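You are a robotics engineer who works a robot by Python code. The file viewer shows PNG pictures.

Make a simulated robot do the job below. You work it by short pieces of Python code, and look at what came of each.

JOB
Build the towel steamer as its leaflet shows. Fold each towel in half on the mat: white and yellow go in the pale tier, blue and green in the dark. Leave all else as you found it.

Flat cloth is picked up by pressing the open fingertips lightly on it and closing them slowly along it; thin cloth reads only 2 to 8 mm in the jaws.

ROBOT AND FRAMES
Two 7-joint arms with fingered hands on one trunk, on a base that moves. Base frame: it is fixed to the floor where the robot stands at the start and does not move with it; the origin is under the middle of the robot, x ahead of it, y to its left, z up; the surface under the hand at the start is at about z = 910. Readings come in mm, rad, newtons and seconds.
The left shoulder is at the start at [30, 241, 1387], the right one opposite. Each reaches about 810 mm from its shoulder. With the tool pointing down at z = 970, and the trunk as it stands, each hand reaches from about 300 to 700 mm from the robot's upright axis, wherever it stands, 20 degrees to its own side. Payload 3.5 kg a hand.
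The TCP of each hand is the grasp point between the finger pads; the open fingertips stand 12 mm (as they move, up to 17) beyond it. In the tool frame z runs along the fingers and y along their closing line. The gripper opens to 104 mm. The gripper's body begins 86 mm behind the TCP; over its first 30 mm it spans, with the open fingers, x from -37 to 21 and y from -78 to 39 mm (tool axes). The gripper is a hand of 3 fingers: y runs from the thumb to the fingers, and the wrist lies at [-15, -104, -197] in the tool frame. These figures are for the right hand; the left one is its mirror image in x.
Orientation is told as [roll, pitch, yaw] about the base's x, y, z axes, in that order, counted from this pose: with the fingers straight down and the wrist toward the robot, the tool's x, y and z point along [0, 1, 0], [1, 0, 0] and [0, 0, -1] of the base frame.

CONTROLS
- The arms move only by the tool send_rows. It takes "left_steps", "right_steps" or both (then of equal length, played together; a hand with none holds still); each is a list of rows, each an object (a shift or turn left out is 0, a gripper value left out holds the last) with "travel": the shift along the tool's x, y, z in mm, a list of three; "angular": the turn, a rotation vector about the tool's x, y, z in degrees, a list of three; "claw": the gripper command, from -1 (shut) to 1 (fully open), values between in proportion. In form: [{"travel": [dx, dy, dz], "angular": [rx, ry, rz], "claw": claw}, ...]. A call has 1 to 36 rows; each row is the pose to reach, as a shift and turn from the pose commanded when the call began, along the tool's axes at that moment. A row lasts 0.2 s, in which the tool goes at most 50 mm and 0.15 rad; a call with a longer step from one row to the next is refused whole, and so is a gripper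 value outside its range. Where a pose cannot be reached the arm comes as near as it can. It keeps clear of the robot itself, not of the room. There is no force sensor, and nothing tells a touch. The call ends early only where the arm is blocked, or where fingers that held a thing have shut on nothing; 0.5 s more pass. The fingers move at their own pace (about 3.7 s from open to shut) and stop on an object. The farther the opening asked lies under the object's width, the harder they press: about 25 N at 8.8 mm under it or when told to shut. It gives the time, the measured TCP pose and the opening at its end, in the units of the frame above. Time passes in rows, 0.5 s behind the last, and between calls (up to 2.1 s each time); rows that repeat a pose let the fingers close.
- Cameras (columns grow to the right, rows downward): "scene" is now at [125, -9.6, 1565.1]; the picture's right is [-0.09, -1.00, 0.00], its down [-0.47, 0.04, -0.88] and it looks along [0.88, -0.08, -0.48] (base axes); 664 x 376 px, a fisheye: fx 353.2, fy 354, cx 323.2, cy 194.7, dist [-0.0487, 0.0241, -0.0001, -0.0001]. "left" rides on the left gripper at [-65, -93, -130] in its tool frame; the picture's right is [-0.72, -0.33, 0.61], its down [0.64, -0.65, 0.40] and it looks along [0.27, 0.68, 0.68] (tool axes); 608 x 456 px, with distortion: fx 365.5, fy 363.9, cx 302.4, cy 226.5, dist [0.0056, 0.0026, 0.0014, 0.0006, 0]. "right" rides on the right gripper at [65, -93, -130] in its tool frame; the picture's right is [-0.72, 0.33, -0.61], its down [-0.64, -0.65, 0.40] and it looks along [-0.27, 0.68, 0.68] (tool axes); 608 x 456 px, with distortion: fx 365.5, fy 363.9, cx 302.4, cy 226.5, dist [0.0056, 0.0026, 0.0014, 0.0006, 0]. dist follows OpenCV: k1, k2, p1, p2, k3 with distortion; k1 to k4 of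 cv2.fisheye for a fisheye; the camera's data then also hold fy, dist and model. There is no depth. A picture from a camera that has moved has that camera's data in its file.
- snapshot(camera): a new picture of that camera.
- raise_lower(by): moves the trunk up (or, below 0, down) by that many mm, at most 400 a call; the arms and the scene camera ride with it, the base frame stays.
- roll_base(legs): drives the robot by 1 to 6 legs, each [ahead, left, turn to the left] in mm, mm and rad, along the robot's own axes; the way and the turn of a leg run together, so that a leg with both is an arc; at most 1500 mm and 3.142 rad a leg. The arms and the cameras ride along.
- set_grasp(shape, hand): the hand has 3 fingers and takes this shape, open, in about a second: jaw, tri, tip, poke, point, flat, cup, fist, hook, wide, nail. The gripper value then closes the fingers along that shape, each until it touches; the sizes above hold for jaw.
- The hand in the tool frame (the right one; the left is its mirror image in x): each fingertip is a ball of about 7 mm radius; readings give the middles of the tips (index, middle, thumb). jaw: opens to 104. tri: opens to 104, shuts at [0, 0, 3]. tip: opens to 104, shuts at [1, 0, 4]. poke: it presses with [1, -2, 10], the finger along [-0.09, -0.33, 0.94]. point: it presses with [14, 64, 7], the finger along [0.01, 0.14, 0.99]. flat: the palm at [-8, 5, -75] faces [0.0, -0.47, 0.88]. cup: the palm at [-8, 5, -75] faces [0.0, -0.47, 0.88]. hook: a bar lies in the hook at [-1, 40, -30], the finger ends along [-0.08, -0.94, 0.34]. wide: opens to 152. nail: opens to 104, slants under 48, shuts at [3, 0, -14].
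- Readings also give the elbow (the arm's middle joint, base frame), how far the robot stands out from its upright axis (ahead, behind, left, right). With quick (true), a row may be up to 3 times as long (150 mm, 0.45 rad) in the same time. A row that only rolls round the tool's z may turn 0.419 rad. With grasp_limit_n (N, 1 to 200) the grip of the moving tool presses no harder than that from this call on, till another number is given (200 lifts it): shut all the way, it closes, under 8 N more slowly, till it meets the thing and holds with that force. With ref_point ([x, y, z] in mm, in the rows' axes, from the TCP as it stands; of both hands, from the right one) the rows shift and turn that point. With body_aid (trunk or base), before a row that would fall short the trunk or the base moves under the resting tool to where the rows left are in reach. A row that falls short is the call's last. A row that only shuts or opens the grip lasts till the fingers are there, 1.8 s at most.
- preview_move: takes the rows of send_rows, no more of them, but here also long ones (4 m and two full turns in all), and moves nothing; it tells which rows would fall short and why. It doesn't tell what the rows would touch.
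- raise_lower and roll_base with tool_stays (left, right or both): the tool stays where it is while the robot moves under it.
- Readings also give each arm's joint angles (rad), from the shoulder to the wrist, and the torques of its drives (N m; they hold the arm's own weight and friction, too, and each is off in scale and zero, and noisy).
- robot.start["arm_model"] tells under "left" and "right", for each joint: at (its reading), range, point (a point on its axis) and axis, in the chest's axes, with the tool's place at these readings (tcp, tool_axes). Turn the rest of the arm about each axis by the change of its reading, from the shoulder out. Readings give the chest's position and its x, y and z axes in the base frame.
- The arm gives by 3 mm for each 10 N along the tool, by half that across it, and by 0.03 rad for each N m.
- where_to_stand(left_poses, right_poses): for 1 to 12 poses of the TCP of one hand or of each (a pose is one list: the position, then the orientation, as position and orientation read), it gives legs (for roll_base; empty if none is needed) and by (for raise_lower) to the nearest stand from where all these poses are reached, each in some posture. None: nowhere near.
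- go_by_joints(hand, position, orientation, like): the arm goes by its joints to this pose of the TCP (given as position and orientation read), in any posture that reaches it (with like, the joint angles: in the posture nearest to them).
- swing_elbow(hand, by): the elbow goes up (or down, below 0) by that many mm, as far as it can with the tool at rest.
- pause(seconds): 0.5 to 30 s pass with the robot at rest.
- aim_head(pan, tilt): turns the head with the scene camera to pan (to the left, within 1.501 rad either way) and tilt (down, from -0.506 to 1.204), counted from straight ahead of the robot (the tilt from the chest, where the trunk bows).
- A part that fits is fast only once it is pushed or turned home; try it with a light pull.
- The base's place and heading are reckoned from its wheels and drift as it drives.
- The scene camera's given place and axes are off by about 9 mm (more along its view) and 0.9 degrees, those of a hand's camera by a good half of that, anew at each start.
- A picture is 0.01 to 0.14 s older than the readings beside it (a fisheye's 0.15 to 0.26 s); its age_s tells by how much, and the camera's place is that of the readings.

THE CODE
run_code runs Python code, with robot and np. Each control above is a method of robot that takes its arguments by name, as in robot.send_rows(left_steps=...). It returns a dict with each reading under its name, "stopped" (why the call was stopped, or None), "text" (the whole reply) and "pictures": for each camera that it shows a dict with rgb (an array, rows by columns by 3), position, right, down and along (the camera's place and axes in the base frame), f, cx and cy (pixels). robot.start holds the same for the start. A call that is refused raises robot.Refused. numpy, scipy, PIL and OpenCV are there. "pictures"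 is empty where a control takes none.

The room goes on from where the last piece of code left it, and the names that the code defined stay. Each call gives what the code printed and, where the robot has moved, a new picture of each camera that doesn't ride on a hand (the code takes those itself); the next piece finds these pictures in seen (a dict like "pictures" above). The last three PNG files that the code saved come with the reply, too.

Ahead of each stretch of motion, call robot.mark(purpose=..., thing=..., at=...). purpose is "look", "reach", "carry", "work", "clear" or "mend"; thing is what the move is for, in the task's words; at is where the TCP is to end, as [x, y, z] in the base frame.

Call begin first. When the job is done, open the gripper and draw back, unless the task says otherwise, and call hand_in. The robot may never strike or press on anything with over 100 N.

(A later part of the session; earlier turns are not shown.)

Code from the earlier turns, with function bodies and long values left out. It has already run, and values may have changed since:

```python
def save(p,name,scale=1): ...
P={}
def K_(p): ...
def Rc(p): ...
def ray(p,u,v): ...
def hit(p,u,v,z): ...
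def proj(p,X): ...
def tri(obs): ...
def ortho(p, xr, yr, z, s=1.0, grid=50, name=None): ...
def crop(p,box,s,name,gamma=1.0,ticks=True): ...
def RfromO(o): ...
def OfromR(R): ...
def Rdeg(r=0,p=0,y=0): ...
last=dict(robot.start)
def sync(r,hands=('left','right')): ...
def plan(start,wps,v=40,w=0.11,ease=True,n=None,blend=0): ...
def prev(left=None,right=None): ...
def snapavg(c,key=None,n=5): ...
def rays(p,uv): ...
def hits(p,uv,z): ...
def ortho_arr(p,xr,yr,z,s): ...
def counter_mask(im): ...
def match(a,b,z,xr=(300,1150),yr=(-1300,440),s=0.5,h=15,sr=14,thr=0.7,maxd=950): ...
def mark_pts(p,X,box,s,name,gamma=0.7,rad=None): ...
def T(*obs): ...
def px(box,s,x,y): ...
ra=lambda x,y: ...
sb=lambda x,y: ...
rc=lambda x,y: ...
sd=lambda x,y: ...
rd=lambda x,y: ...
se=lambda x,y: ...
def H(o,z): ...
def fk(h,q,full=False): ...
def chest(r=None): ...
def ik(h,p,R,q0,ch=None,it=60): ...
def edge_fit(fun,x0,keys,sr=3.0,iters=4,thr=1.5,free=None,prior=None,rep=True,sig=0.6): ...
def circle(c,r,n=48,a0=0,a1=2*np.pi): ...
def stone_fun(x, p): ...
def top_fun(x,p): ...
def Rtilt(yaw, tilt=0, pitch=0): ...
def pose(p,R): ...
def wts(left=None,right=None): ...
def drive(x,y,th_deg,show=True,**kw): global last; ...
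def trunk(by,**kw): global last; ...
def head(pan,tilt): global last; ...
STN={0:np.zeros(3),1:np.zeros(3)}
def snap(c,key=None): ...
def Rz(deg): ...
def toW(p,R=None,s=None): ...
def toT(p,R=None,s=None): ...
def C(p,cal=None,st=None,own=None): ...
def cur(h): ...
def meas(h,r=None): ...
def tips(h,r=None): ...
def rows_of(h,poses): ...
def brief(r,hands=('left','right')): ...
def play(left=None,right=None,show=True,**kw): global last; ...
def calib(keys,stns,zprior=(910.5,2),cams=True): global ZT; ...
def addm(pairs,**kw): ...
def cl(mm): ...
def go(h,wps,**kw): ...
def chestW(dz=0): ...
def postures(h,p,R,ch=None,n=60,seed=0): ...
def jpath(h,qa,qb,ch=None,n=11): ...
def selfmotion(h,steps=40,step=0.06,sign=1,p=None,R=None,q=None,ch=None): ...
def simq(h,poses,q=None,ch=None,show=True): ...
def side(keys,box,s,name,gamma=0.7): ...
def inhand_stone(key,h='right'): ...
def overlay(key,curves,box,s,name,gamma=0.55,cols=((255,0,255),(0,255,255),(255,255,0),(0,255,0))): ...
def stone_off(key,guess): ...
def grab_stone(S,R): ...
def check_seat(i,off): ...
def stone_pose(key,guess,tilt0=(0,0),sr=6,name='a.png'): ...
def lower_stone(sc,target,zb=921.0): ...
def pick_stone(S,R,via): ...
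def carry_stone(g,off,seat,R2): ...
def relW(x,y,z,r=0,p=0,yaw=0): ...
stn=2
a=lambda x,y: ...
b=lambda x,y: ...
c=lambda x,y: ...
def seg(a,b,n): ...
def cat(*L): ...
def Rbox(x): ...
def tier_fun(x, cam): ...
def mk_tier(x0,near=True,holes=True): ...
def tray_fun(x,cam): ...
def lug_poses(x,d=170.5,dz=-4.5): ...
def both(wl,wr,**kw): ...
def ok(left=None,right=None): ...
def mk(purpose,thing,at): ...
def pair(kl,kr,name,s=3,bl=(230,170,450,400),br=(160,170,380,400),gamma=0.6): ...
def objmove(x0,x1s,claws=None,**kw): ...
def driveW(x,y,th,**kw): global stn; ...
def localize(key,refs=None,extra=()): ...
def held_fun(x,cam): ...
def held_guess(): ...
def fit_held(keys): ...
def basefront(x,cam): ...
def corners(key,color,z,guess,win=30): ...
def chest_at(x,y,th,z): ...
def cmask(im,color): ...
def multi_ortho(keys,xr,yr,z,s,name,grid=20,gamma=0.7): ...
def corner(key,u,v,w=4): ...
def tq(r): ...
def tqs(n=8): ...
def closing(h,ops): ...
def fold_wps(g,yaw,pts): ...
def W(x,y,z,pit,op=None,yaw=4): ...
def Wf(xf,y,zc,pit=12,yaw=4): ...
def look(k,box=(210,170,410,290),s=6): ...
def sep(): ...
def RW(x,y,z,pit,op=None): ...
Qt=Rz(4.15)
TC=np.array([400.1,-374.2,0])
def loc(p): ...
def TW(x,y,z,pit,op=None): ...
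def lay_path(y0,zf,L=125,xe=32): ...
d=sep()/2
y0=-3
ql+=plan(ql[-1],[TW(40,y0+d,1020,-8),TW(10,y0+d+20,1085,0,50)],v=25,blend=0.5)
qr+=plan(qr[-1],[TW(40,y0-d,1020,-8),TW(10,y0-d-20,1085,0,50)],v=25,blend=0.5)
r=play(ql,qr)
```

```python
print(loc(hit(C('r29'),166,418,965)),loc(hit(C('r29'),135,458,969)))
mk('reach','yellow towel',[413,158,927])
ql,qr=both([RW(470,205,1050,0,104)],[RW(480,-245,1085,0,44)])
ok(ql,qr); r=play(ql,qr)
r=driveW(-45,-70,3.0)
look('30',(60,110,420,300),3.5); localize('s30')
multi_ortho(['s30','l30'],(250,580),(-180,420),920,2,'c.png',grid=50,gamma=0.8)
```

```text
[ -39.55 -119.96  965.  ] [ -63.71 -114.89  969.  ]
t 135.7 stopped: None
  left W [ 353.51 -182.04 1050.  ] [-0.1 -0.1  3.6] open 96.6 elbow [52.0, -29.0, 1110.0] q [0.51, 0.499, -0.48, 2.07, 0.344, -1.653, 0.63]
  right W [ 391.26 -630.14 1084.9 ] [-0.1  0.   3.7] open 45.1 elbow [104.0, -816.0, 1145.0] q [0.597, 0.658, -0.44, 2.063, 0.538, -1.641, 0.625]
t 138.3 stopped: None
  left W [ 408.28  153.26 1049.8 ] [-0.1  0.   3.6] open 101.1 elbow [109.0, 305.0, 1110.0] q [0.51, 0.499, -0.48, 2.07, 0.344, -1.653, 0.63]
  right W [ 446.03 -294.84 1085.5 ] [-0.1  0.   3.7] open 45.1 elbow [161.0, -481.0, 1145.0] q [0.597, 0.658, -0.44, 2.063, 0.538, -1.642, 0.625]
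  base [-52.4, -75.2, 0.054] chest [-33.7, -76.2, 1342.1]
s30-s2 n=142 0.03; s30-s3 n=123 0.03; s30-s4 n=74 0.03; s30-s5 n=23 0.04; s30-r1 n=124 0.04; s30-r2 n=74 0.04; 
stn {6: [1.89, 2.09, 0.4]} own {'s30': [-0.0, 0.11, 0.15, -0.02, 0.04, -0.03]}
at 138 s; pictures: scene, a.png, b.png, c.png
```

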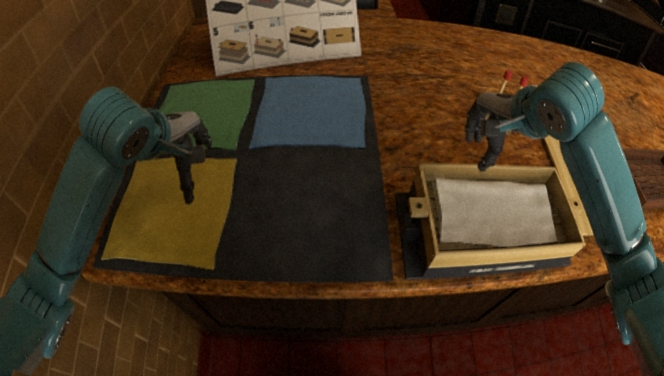

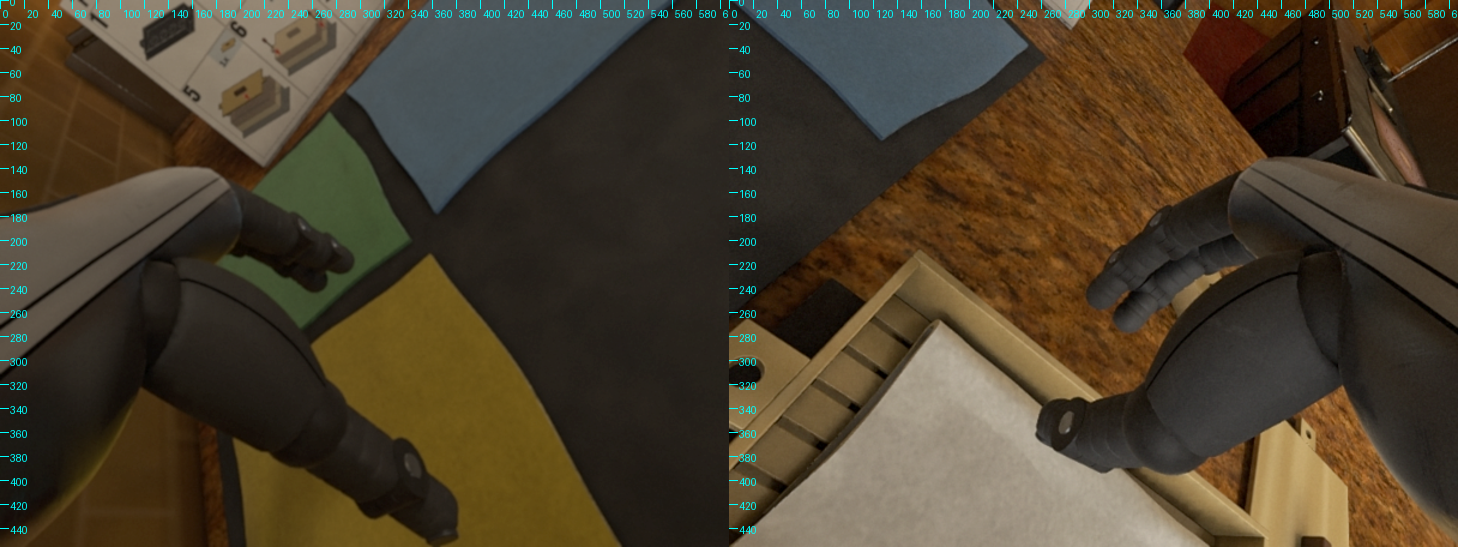

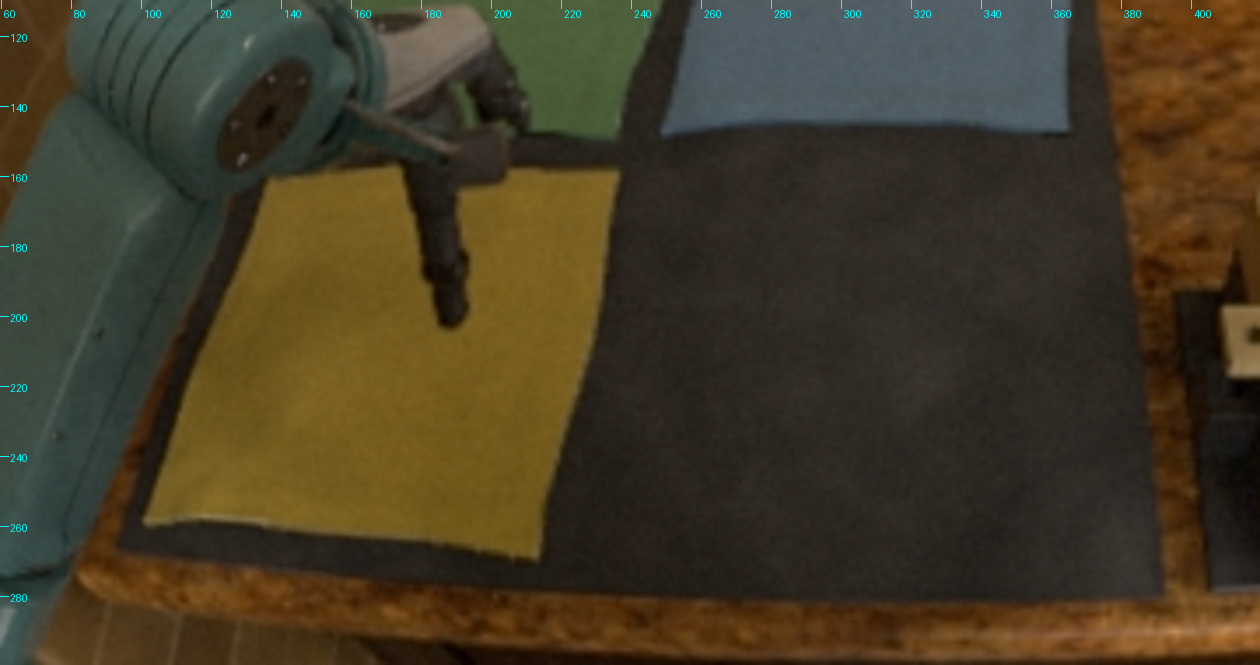

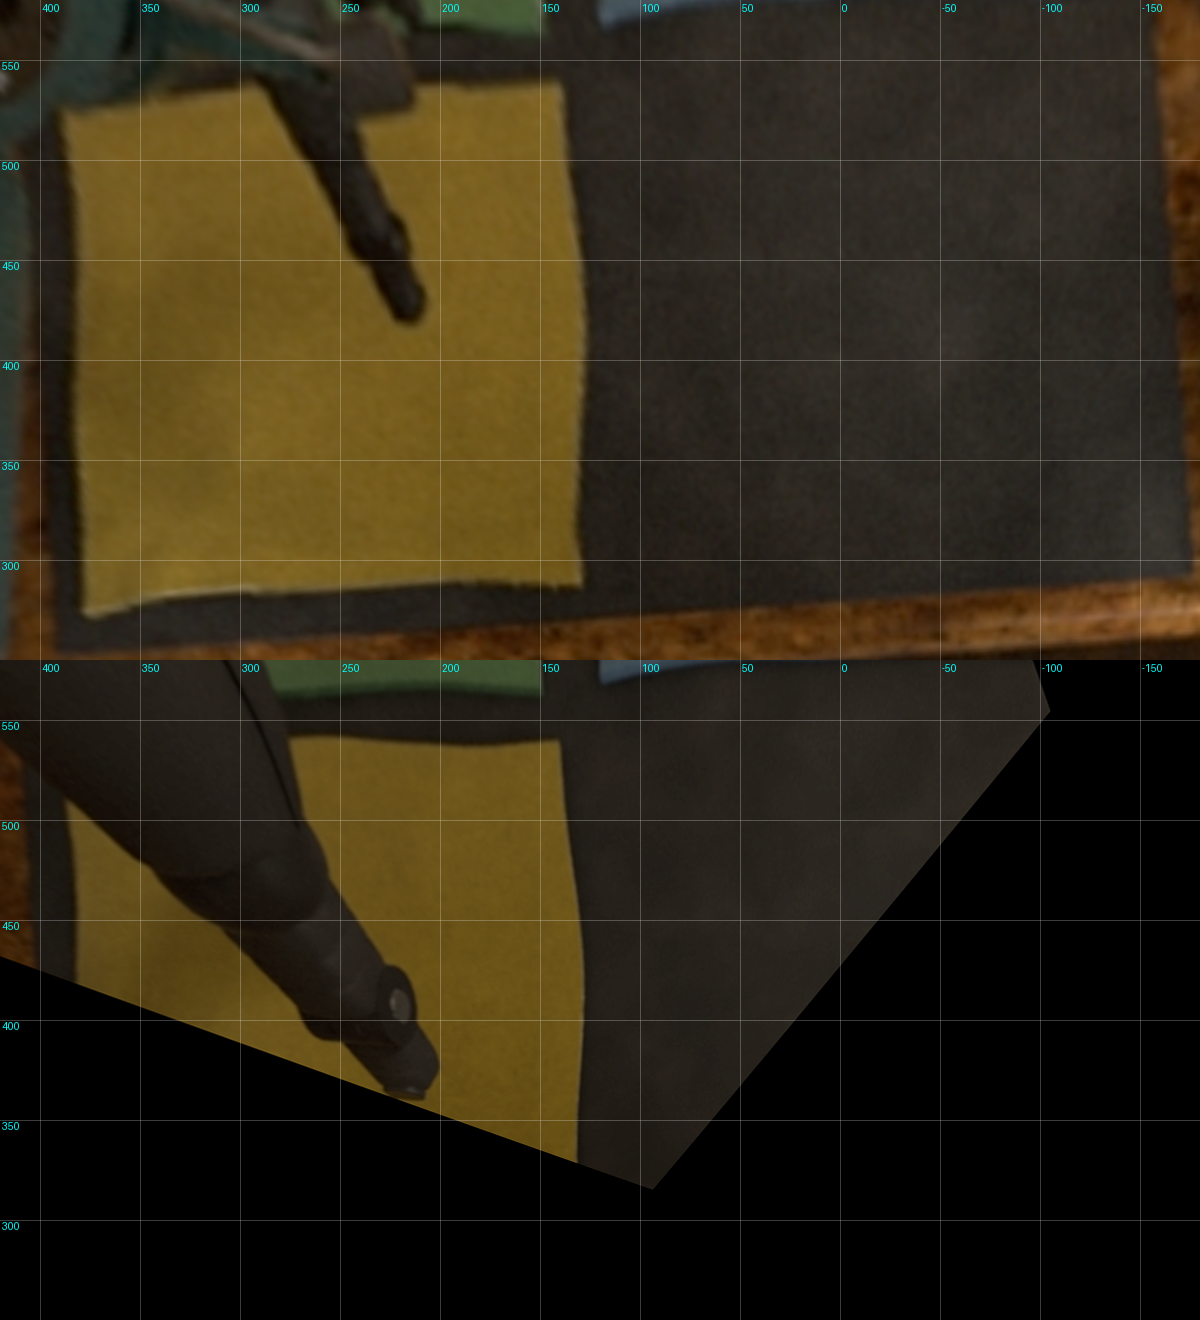

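```python
crop(P['r30'],(0,240,220,456),5,'a.png',0.55); crop(P['s30'],(410,160,590,260),6,'b.png',0.7)
```

```text
at 138 s; pictures: a.png, b.png
```

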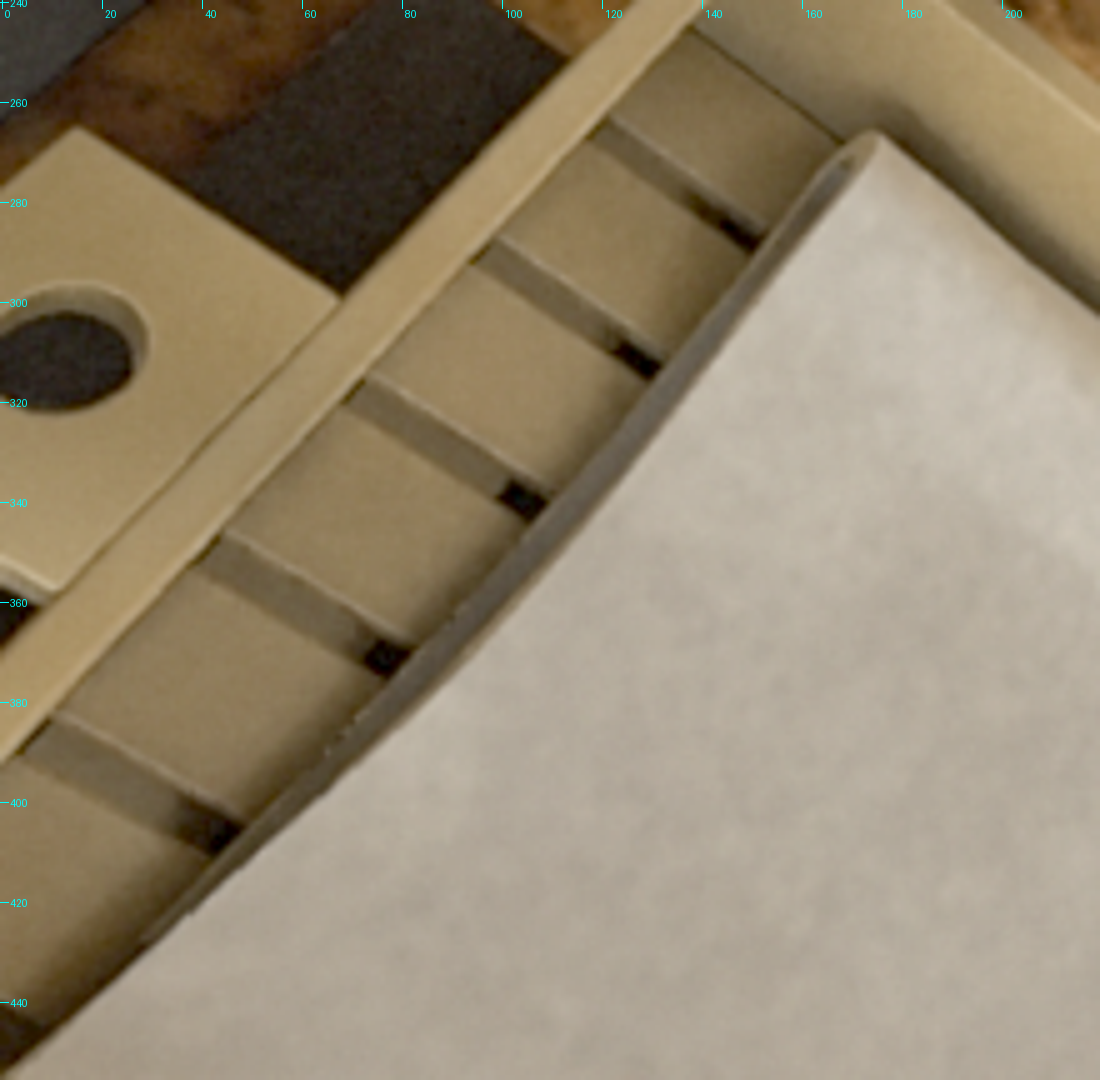

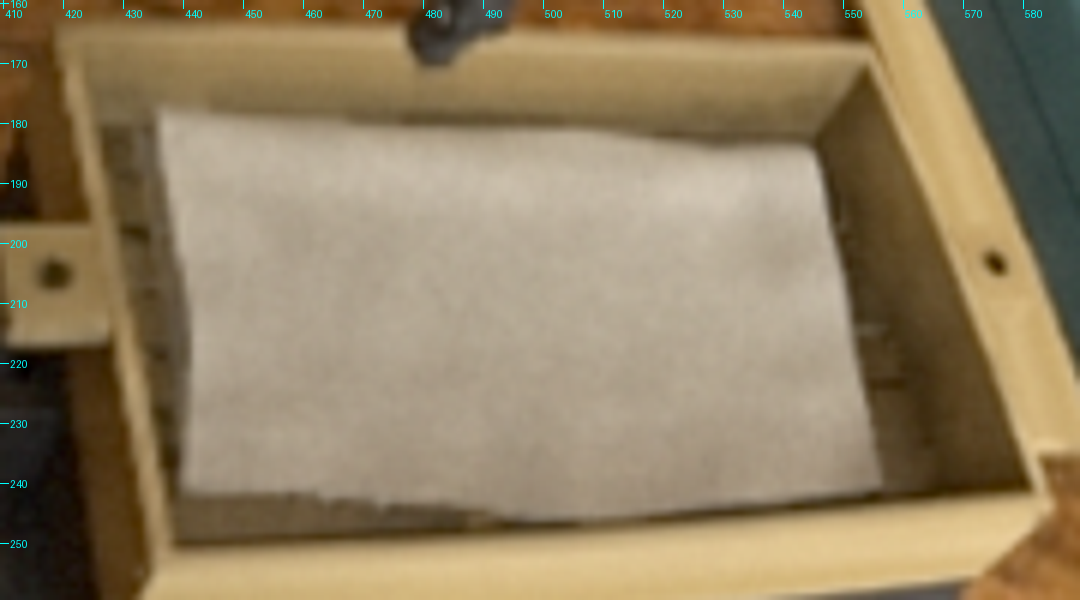

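```python
mk('mend','white towel, top layer',TW(48,-90,980,0)[0])
qr=go('right',[TW(26,-90,1030,-6,8),TW(26,-90,990,-6,4),TW(26,-90,980,-6)],v=28,blend=0.3); qr+=plan(qr[-1],[TW(48,-90,980.5,-6)],n=4)
qr+=plan(qr[-1],[TW(48,-90,1020,-6),TW(20,-70,1080,0,44)],v=30,blend=0.5)
ok(None,qr); r=play(None,qr)
mk('carry','yellow towel along the mat',[430,-119,927])
ql=go('left',[W(413,158,955,-0.6,104,3.2),W(413,158,934,-0.6,104,3.2)],v=25,blend=0.3)+[W(413,158,930,-0.6,104,3.2),W(413,158,926.5,-0.6,104,3.2)]
ql+=plan(ql[-1],[W(417,98,926.5,-0.6,104,3.2)],v=15)
ok(ql); r=play(ql); tq(r); print(tips('left'))
look('31',(60,110,600,300),2.4); multi_ortho(['s31','r31'],(300,510),(-540,-210),971,2.4,'c.png',gamma=0.8)
```

```text
t 143.0 stopped: None
  right W [ 424.68 -442.71 1079.7 ] [-0.1 -0.1  4.3] open 41.6 elbow [72.0, -572.0, 1198.0] q [0.237, 1.052, -0.077, 2.016, 0.885, -1.307, 0.424]
t 146.6 stopped: None
  left W [417.66  99.46 927.6 ] [ 0.1 -0.8  3.7] open 94.7 elbow [81.0, 256.0, 1073.0] q [0.363, 0.34, -0.62, 1.796, 0.063, -1.323, 0.677]
  tq [9.81, -1.33, 0.91, 3.37, 0.47, 0.52, 0.0] [6.26, 8.27, 4.68, 2.9, -0.25, 0.46, -0.02]
[[477.45  97.24 926.52]
 [476.55 114.42 925.46]
 [357.21  94.02 925.25]]
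at 148 s; pictures: scene, a.png, b.png, c.png
```

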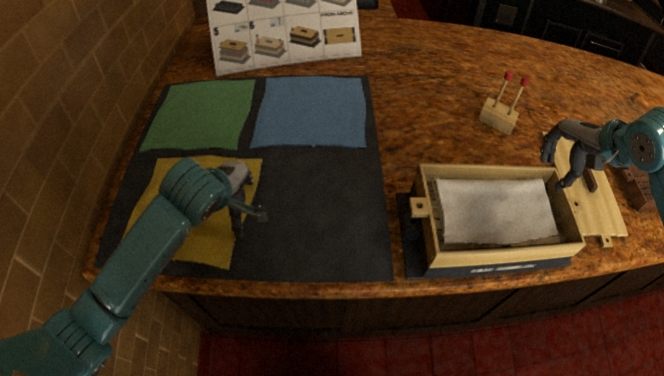

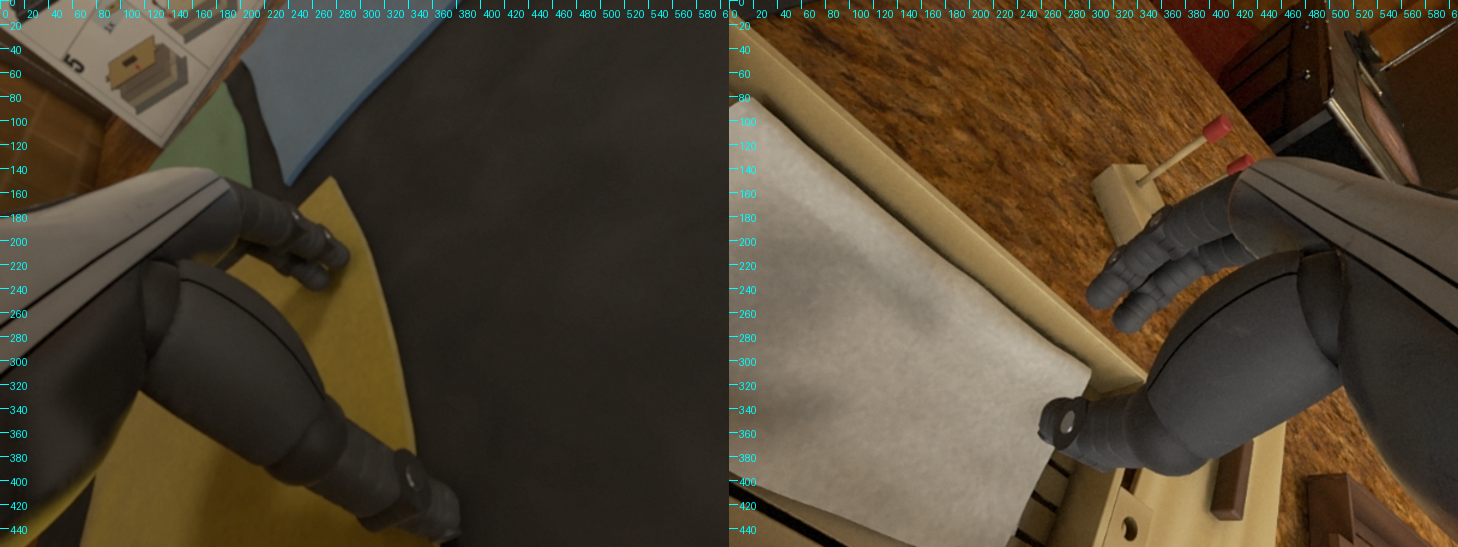

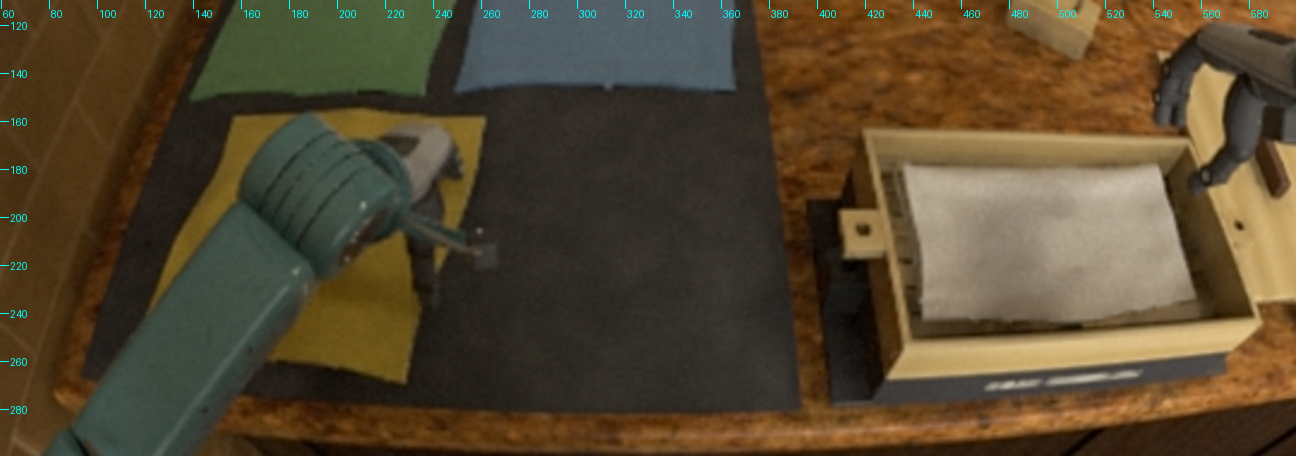

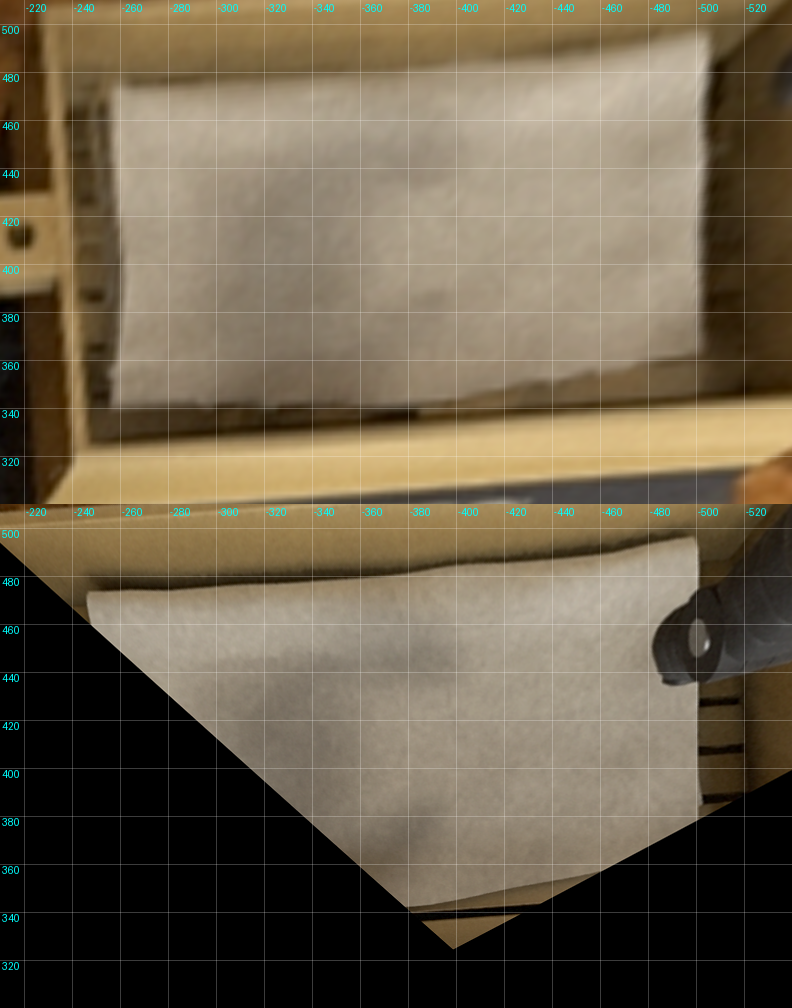

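```python
ql=go('left',[W(432,-119,926.3,-0.6,104,3.2)],v=20)
ql+=plan(ql[-1],[W(432,-119,950,0,100,3.2),W(415,66,1010,0,44,3.2)],v=35,blend=0.5)
n=len(ql); q2=go('right',[W(428,-225,1060,0,44,3.2),W(424,-118,1010,0,44,3.2)],v=40,blend=0.5)
qr=[cur('right')]*(n-len(q2))+q2
print(min(a[0][1]-b[0][1] for a,b in zip(ql,qr)))
ok(ql,qr); r=play(ql,qr); look('32',(190,130,420,300),5)
multi_ortho(['s32','l32','r32'],(270,580),(-180,150),920,1.6,'c.png',grid=50,gamma=0.8)
```

```text
183.99999999999997
t 155.3 stopped: None
  left W [ 415.39   66.24 1010.2 ] [ 0.  -0.1  3.3] open 46.4 elbow [155.0, 297.0, 1139.0] q [0.738, 0.49, -0.965, 1.943, 0.312, -1.552, 1.005]
  right W [ 423.99 -118.3  1009.9 ] [-0.2 -0.1  3.2] open 43.8 elbow [182.0, -360.0, 1103.0] q [0.625, 0.253, -0.84, 1.88, 0.112, -1.651, 0.874]
at 155 s; pictures: scene, a.png, b.png, c.png
```

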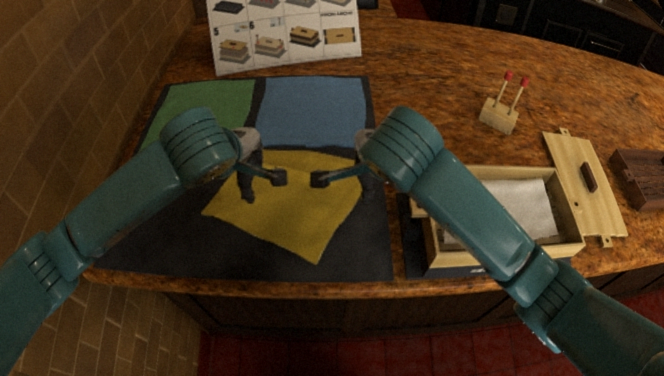

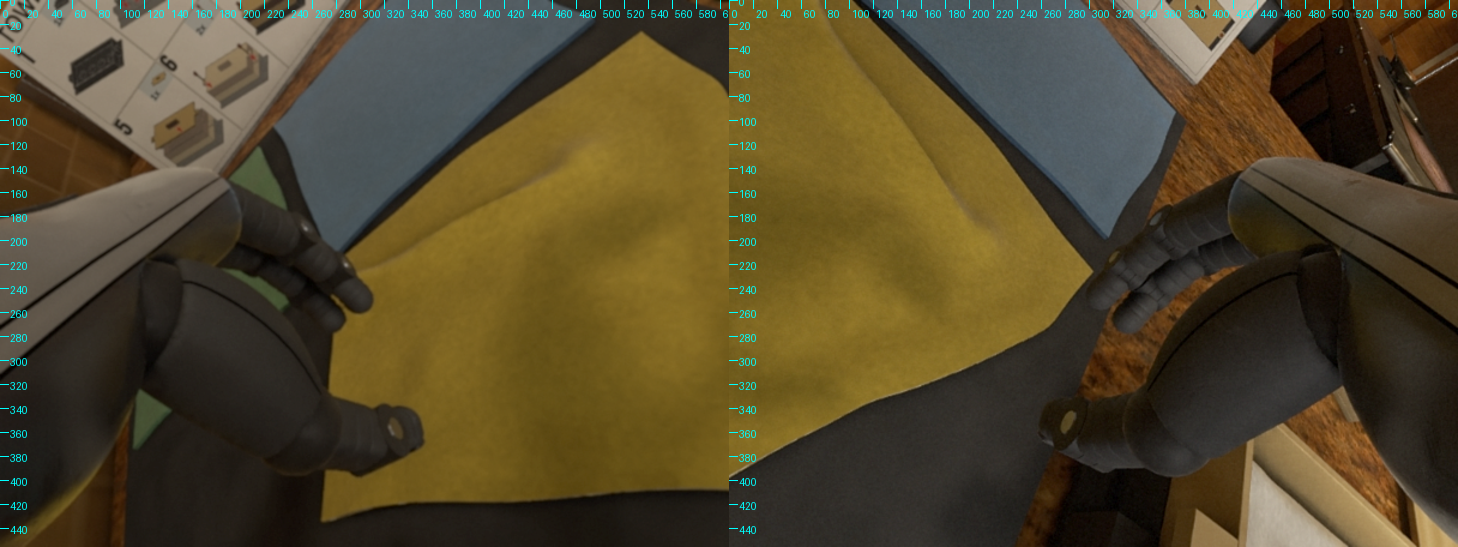

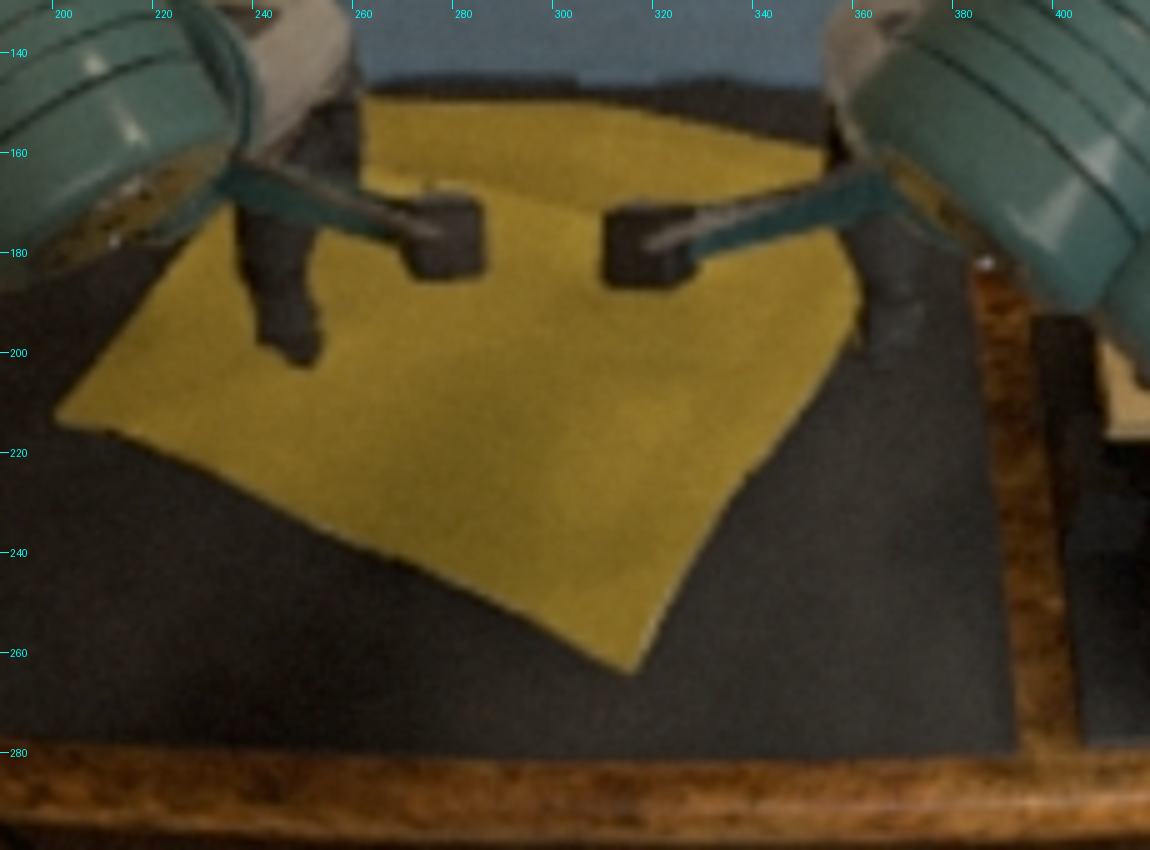

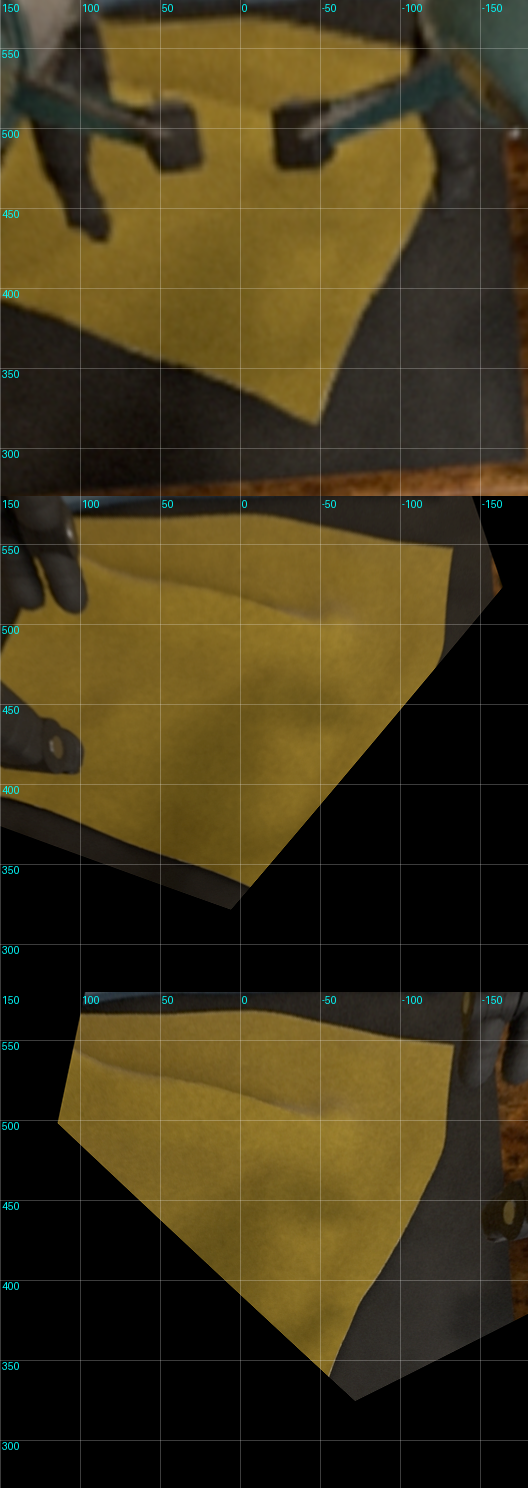

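```python
NL=hit(C('s32'),200,213,919); NR=hit(C('s32'),316,264.5,919); print(NL,NR,np.linalg.norm(NL-NR))
t_=(NL-NR)/np.linalg.norm(NL-NR); n_=np.array([t_[1],-t_[0],0]); yw=np.degrees(np.arctan2(n_[1],n_[0])); print(yw)
PL=NL+22*n_-35*t_; PR=NR+22*n_+35*t_; sp=np.linalg.norm(PL-PR)
mk('mend','yellow towel, squaring it',[291,-98,932])
ql,qr=both([Wf(PL[0],PL[1],950,8,yw),Wf(PL[0],PL[1],932,8,yw)],[Wf(PR[0],PR[1],950,8,yw),Wf(PR[0],PR[1],932,8,yw)],v=30,blend=0.4)
ql+=[Wf(PL[0],PL[1],z,8,yw)[:2]+(cl(44),) for z in (927,924)]; qr+=[Wf(PR[0],PR[1],z,8,yw)[:2]+(cl(44),) for z in (927,924)]
c0=(PL+PR)/2; c1=np.array([320,-8,919.])
for f in (1-np.cos(np.linspace(0,np.pi,11)[1:]))/2:
    a=yw*(1-f); c=c0+(c1-c0)*f; dv=Rz(a)@[0,sp/2,0]
    ql.append(Wf(*(c+dv)[:2],924,8,a)[:2]+(cl(44),)); qr.append(Wf(*(c-dv)[:2],924,8,a)[:2]+(cl(44),))
ok(ql,qr); r=play(ql,qr); tq(r); look('33',(190,130,420,300),5)
```

```text
[399.44 183.2  919.  ] [314.84 -47.66 919.  ] 245.87513177381365
-20.1247854613826
STOPPED/SHORT time: 158.0
left_position: [386.0, 141.1, 958.2]
left_orientation: [-0.002, 0.124, -0.346]
left_opening: 43.8
left_shape: jaw
left_fingertips: [[-5.7, 29.2, 3.8], [11.1, 29.5, 3.6], [0.7, -29.4, 3.3]]
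left_joint angles: [0.611, 0.752, -0.859, 1.892, 0.679, -1.213, 0.468]
left_joint torques: [11.7, 3.17, 4.75, 3.07, -0.26, 0.44, 0.06]
left_elbow: [103.0, 363.0, 1153.0]
right_position: [331.9, -23.7, 961.2]
right_orientation: [0.0, 0.12, -0.328]
right_opening: 43.8
right_shape: jaw
right_fingertips: [[6.2, 29.0, 3.8], [-12.0, 28.9, 3.9], [-0.3, -30.0, 2.7]]
right_joint angles: [0.56, -0.061, -1.068, 1.684, -0.106, -1.915, 1.379]
right_joint torques: [8.08, -5.79, 1.92, 5.28, -0.45, 0.13, -0.02]
right_elbow: [157.0, -262.0, 1087.0]
left joints allow a turn about the tool's z of: [3.142, -1.047]
right joints allow a turn about the tool's z of: [0.175, -3.491]
trunk travel left (down, up): [-436.0, 318.0]
robot x, y, heading: [-47.7, -76.3, 0.058]
stands out: [520.0, 240.0, 510.0, 300.0]
chest position: [-33.6, -76.1, 1342.2]
chest axes: [[0.9973, 0.0575, -0.0446], [-0.0576, 0.9983, 0.0001], [0.0445, 0.0024, 0.999]]
head pan, tilt: [0.0, 0.948]
stopped in row 8 (left hand): the arm was blocked; the commanded pose is now the measured one
t 158.0 stopped: stopped in row 8 (left hand): the arm was blocked; the commanded pose is now the measured one
  left W [384.25 142.72 958.2 ] [ -0.1   7.1 -19.4] open 43.8 elbow [103.0, 363.0, 1153.0] q [0.611, 0.752, -0.859, 1.892, 0.679, -1.213, 0.468]
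  right W [331.31 -22.45 961.2 ] [  0.    6.9 -18.4] open 43.8 elbow [157.0, -262.0, 1087.0] q [0.56, -0.061, -1.068, 1.684, -0.106, -1.915, 1.379]
   ['stopped in row 8 (left hand): the arm was blocked; the commanded pose is now the measured one']
  tq [11.7, 3.17, 4.75, 3.07, -0.26, 0.44, 0.06] [8.08, -5.79, 1.92, 5.28, -0.45, 0.13, -0.02]
at 158 s; pictures: scene, a.png, b.png
```

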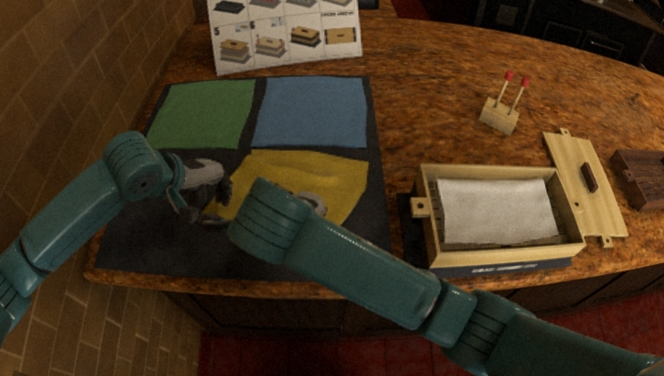

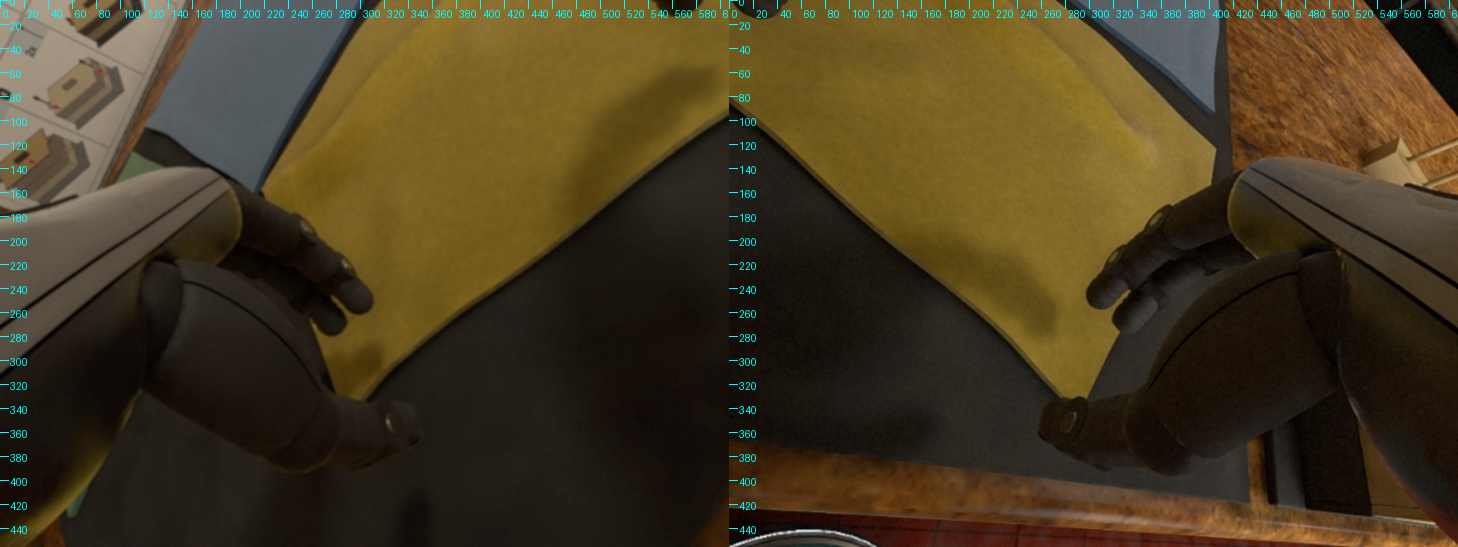

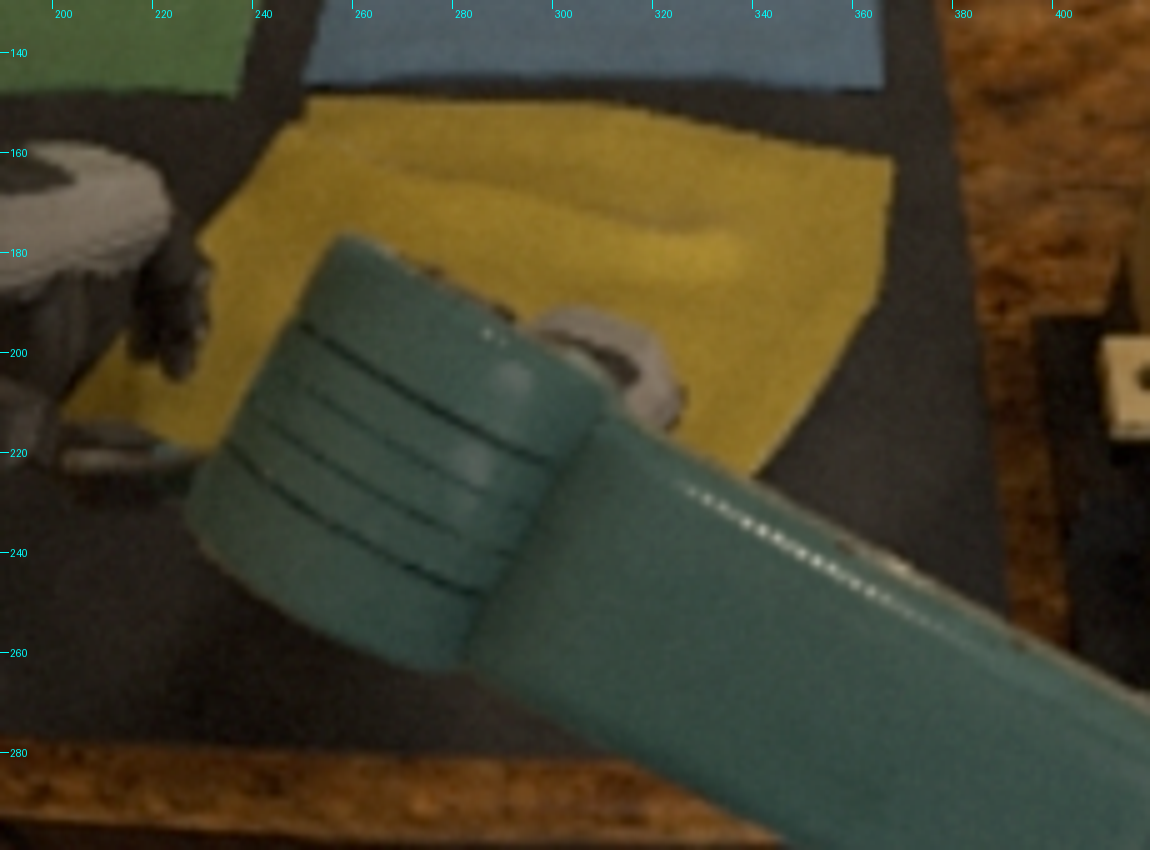

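```python
def elbow(h,by):
    global last
    r=robot.swing_elbow(hand=h,by=by); last=r; sync(r,[h]); brief(r,[h]); print(r['stands out']); return r
for q,el,e in selfmotion('left',16,0.08,sign=-1)[::3]: print(q,el.round())
mk('mend','left elbow away from the wall',cur('left')[0])
r=elbow('left',-85)
_ok0=ok
def ok(left=None,right=None,verbose=True):
    ch=chestW()
    for h,poses in (('left',left),('right',right)):
        if not poses: continue
        q=np.array(last[h+'_joint angles'],float); E=[]
        for p,R,c in poses:
            q,e,a,el=ik(h,p,R,q,ch); E.append(el)
        E=np.array(E)
        if h=='left':
            gap=(435+0.066*(E[:,0]-300)-70-E[:,1]).min()
            if verbose: print('left elbow wall gap',round(gap),'min z',round(E[:,2].min()))
            if gap<25: raise Exception('left elbow near wall')
        elif verbose: print('right elbow min z',round(E[:,2].min()),'end',E[-1].round())
    return _ok0(left,right)
```

```text
[ 0.58  0.73 -0.81  1.89  0.67 -1.24  0.43] [  96.  357. 1145.]
[ 0.48  0.64 -0.65  1.89  0.62 -1.31  0.33] [  86.  339. 1122.]
[ 0.4   0.54 -0.51  1.89  0.56 -1.38  0.22] [  76.  315. 1101.]
[ 0.34  0.43 -0.38  1.89  0.49 -1.45  0.1 ] [  68.  286. 1082.]
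[ 0.29  0.31 -0.26  1.89  0.41 -1.51 -0.02] [  63.  254. 1067.]
[ 0.26  0.18 -0.15  1.89  0.32 -1.56 -0.15] [  60.  218. 1057.]
t 159.4 stopped: None
  left W [384.76 142.33 958.4 ] [ -0.1   7.1 -19.3] open 43.8 elbow [67.0, 260.0, 1069.0] q [0.298, 0.328, -0.286, 1.892, 0.421, -1.499, 0.003]
[520.0, 240.0, 400.0, 300.0]
at 159 s; pictures: scene
```

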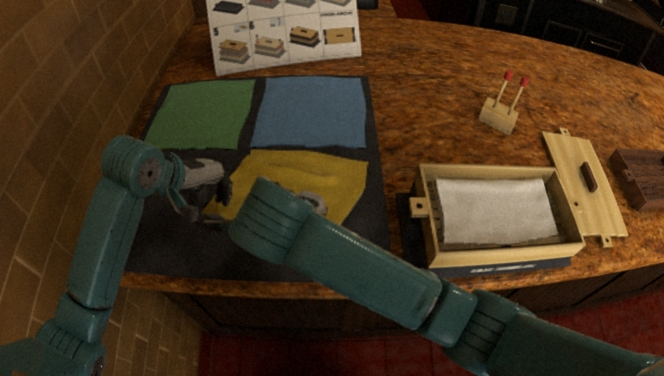

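```python
new=max(STN)+1; STN[new]=STN[stn].copy(); stn=new
snapavg('scene','s34',3); localize('s34')
ql,qr=both([Wf(PL[0],PL[1],932,8,yw)],[Wf(PR[0],PR[1],932,8,yw)],v=15)
ql+=[Wf(PL[0],PL[1],z,8,yw)[:2]+(cl(44),) for z in (927,924)]; qr+=[Wf(PR[0],PR[1],z,8,yw)[:2]+(cl(44),) for z in (927,924)]
for f in (1-np.cos(np.linspace(0,np.pi,11)[1:]))/2:
    a=yw*(1-f); c=c0+(c1-c0)*f; dv=Rz(a)@[0,sp/2,0]
    ql.append(Wf(*(c+dv)[:2],924,8,a)[:2]+(cl(44),)); qr.append(Wf(*(c-dv)[:2],924,8,a)[:2]+(cl(44),))
mk('mend','yellow towel, squaring it',[291,-98,932])
ok(ql,qr); r=play(ql,qr); tq(r); look('33',(190,130,420,300),5)
```

```text
s34-s2 n=199 0.03; s34-s3 n=183 0.03; s34-s4 n=144 0.03; s34-s5 n=66 0.04; s34-r1 n=136 0.03; s34-r2 n=88 0.04; 
stn {7: [1.55, 2.88, 0.41]} own {'s34': [-0.0, 0.08, 0.11, -0.04, 0.03, -0.02]}
left elbow wall gap 85 min z 1041
right elbow min z 1072 end [ 133. -369. 1074.]
t 163.1 stopped: None
  left W [293.75  79.88 933.1 ] [-0.   7.8  0. ] open 43.8 elbow [-11.0, 219.0, 1043.0] q [0.023, 0.218, -0.471, 2.162, -0.037, -1.581, 0.456]
  right W [293.39 -95.83 932.3 ] [0.1 8.1 0.6] open 45.4 elbow [164.0, -384.0, 1096.0] q [0.59, 0.351, -1.248, 2.021, 0.145, -1.721, 1.332]
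  tq [4.41, -1.17, 0.84, 2.9, 0.61, -0.16, -0.19] [6.59, -1.0, 2.31, 3.45, -0.32, -0.54, -0.05]
at 163 s; pictures: scene, a.png, b.png
```

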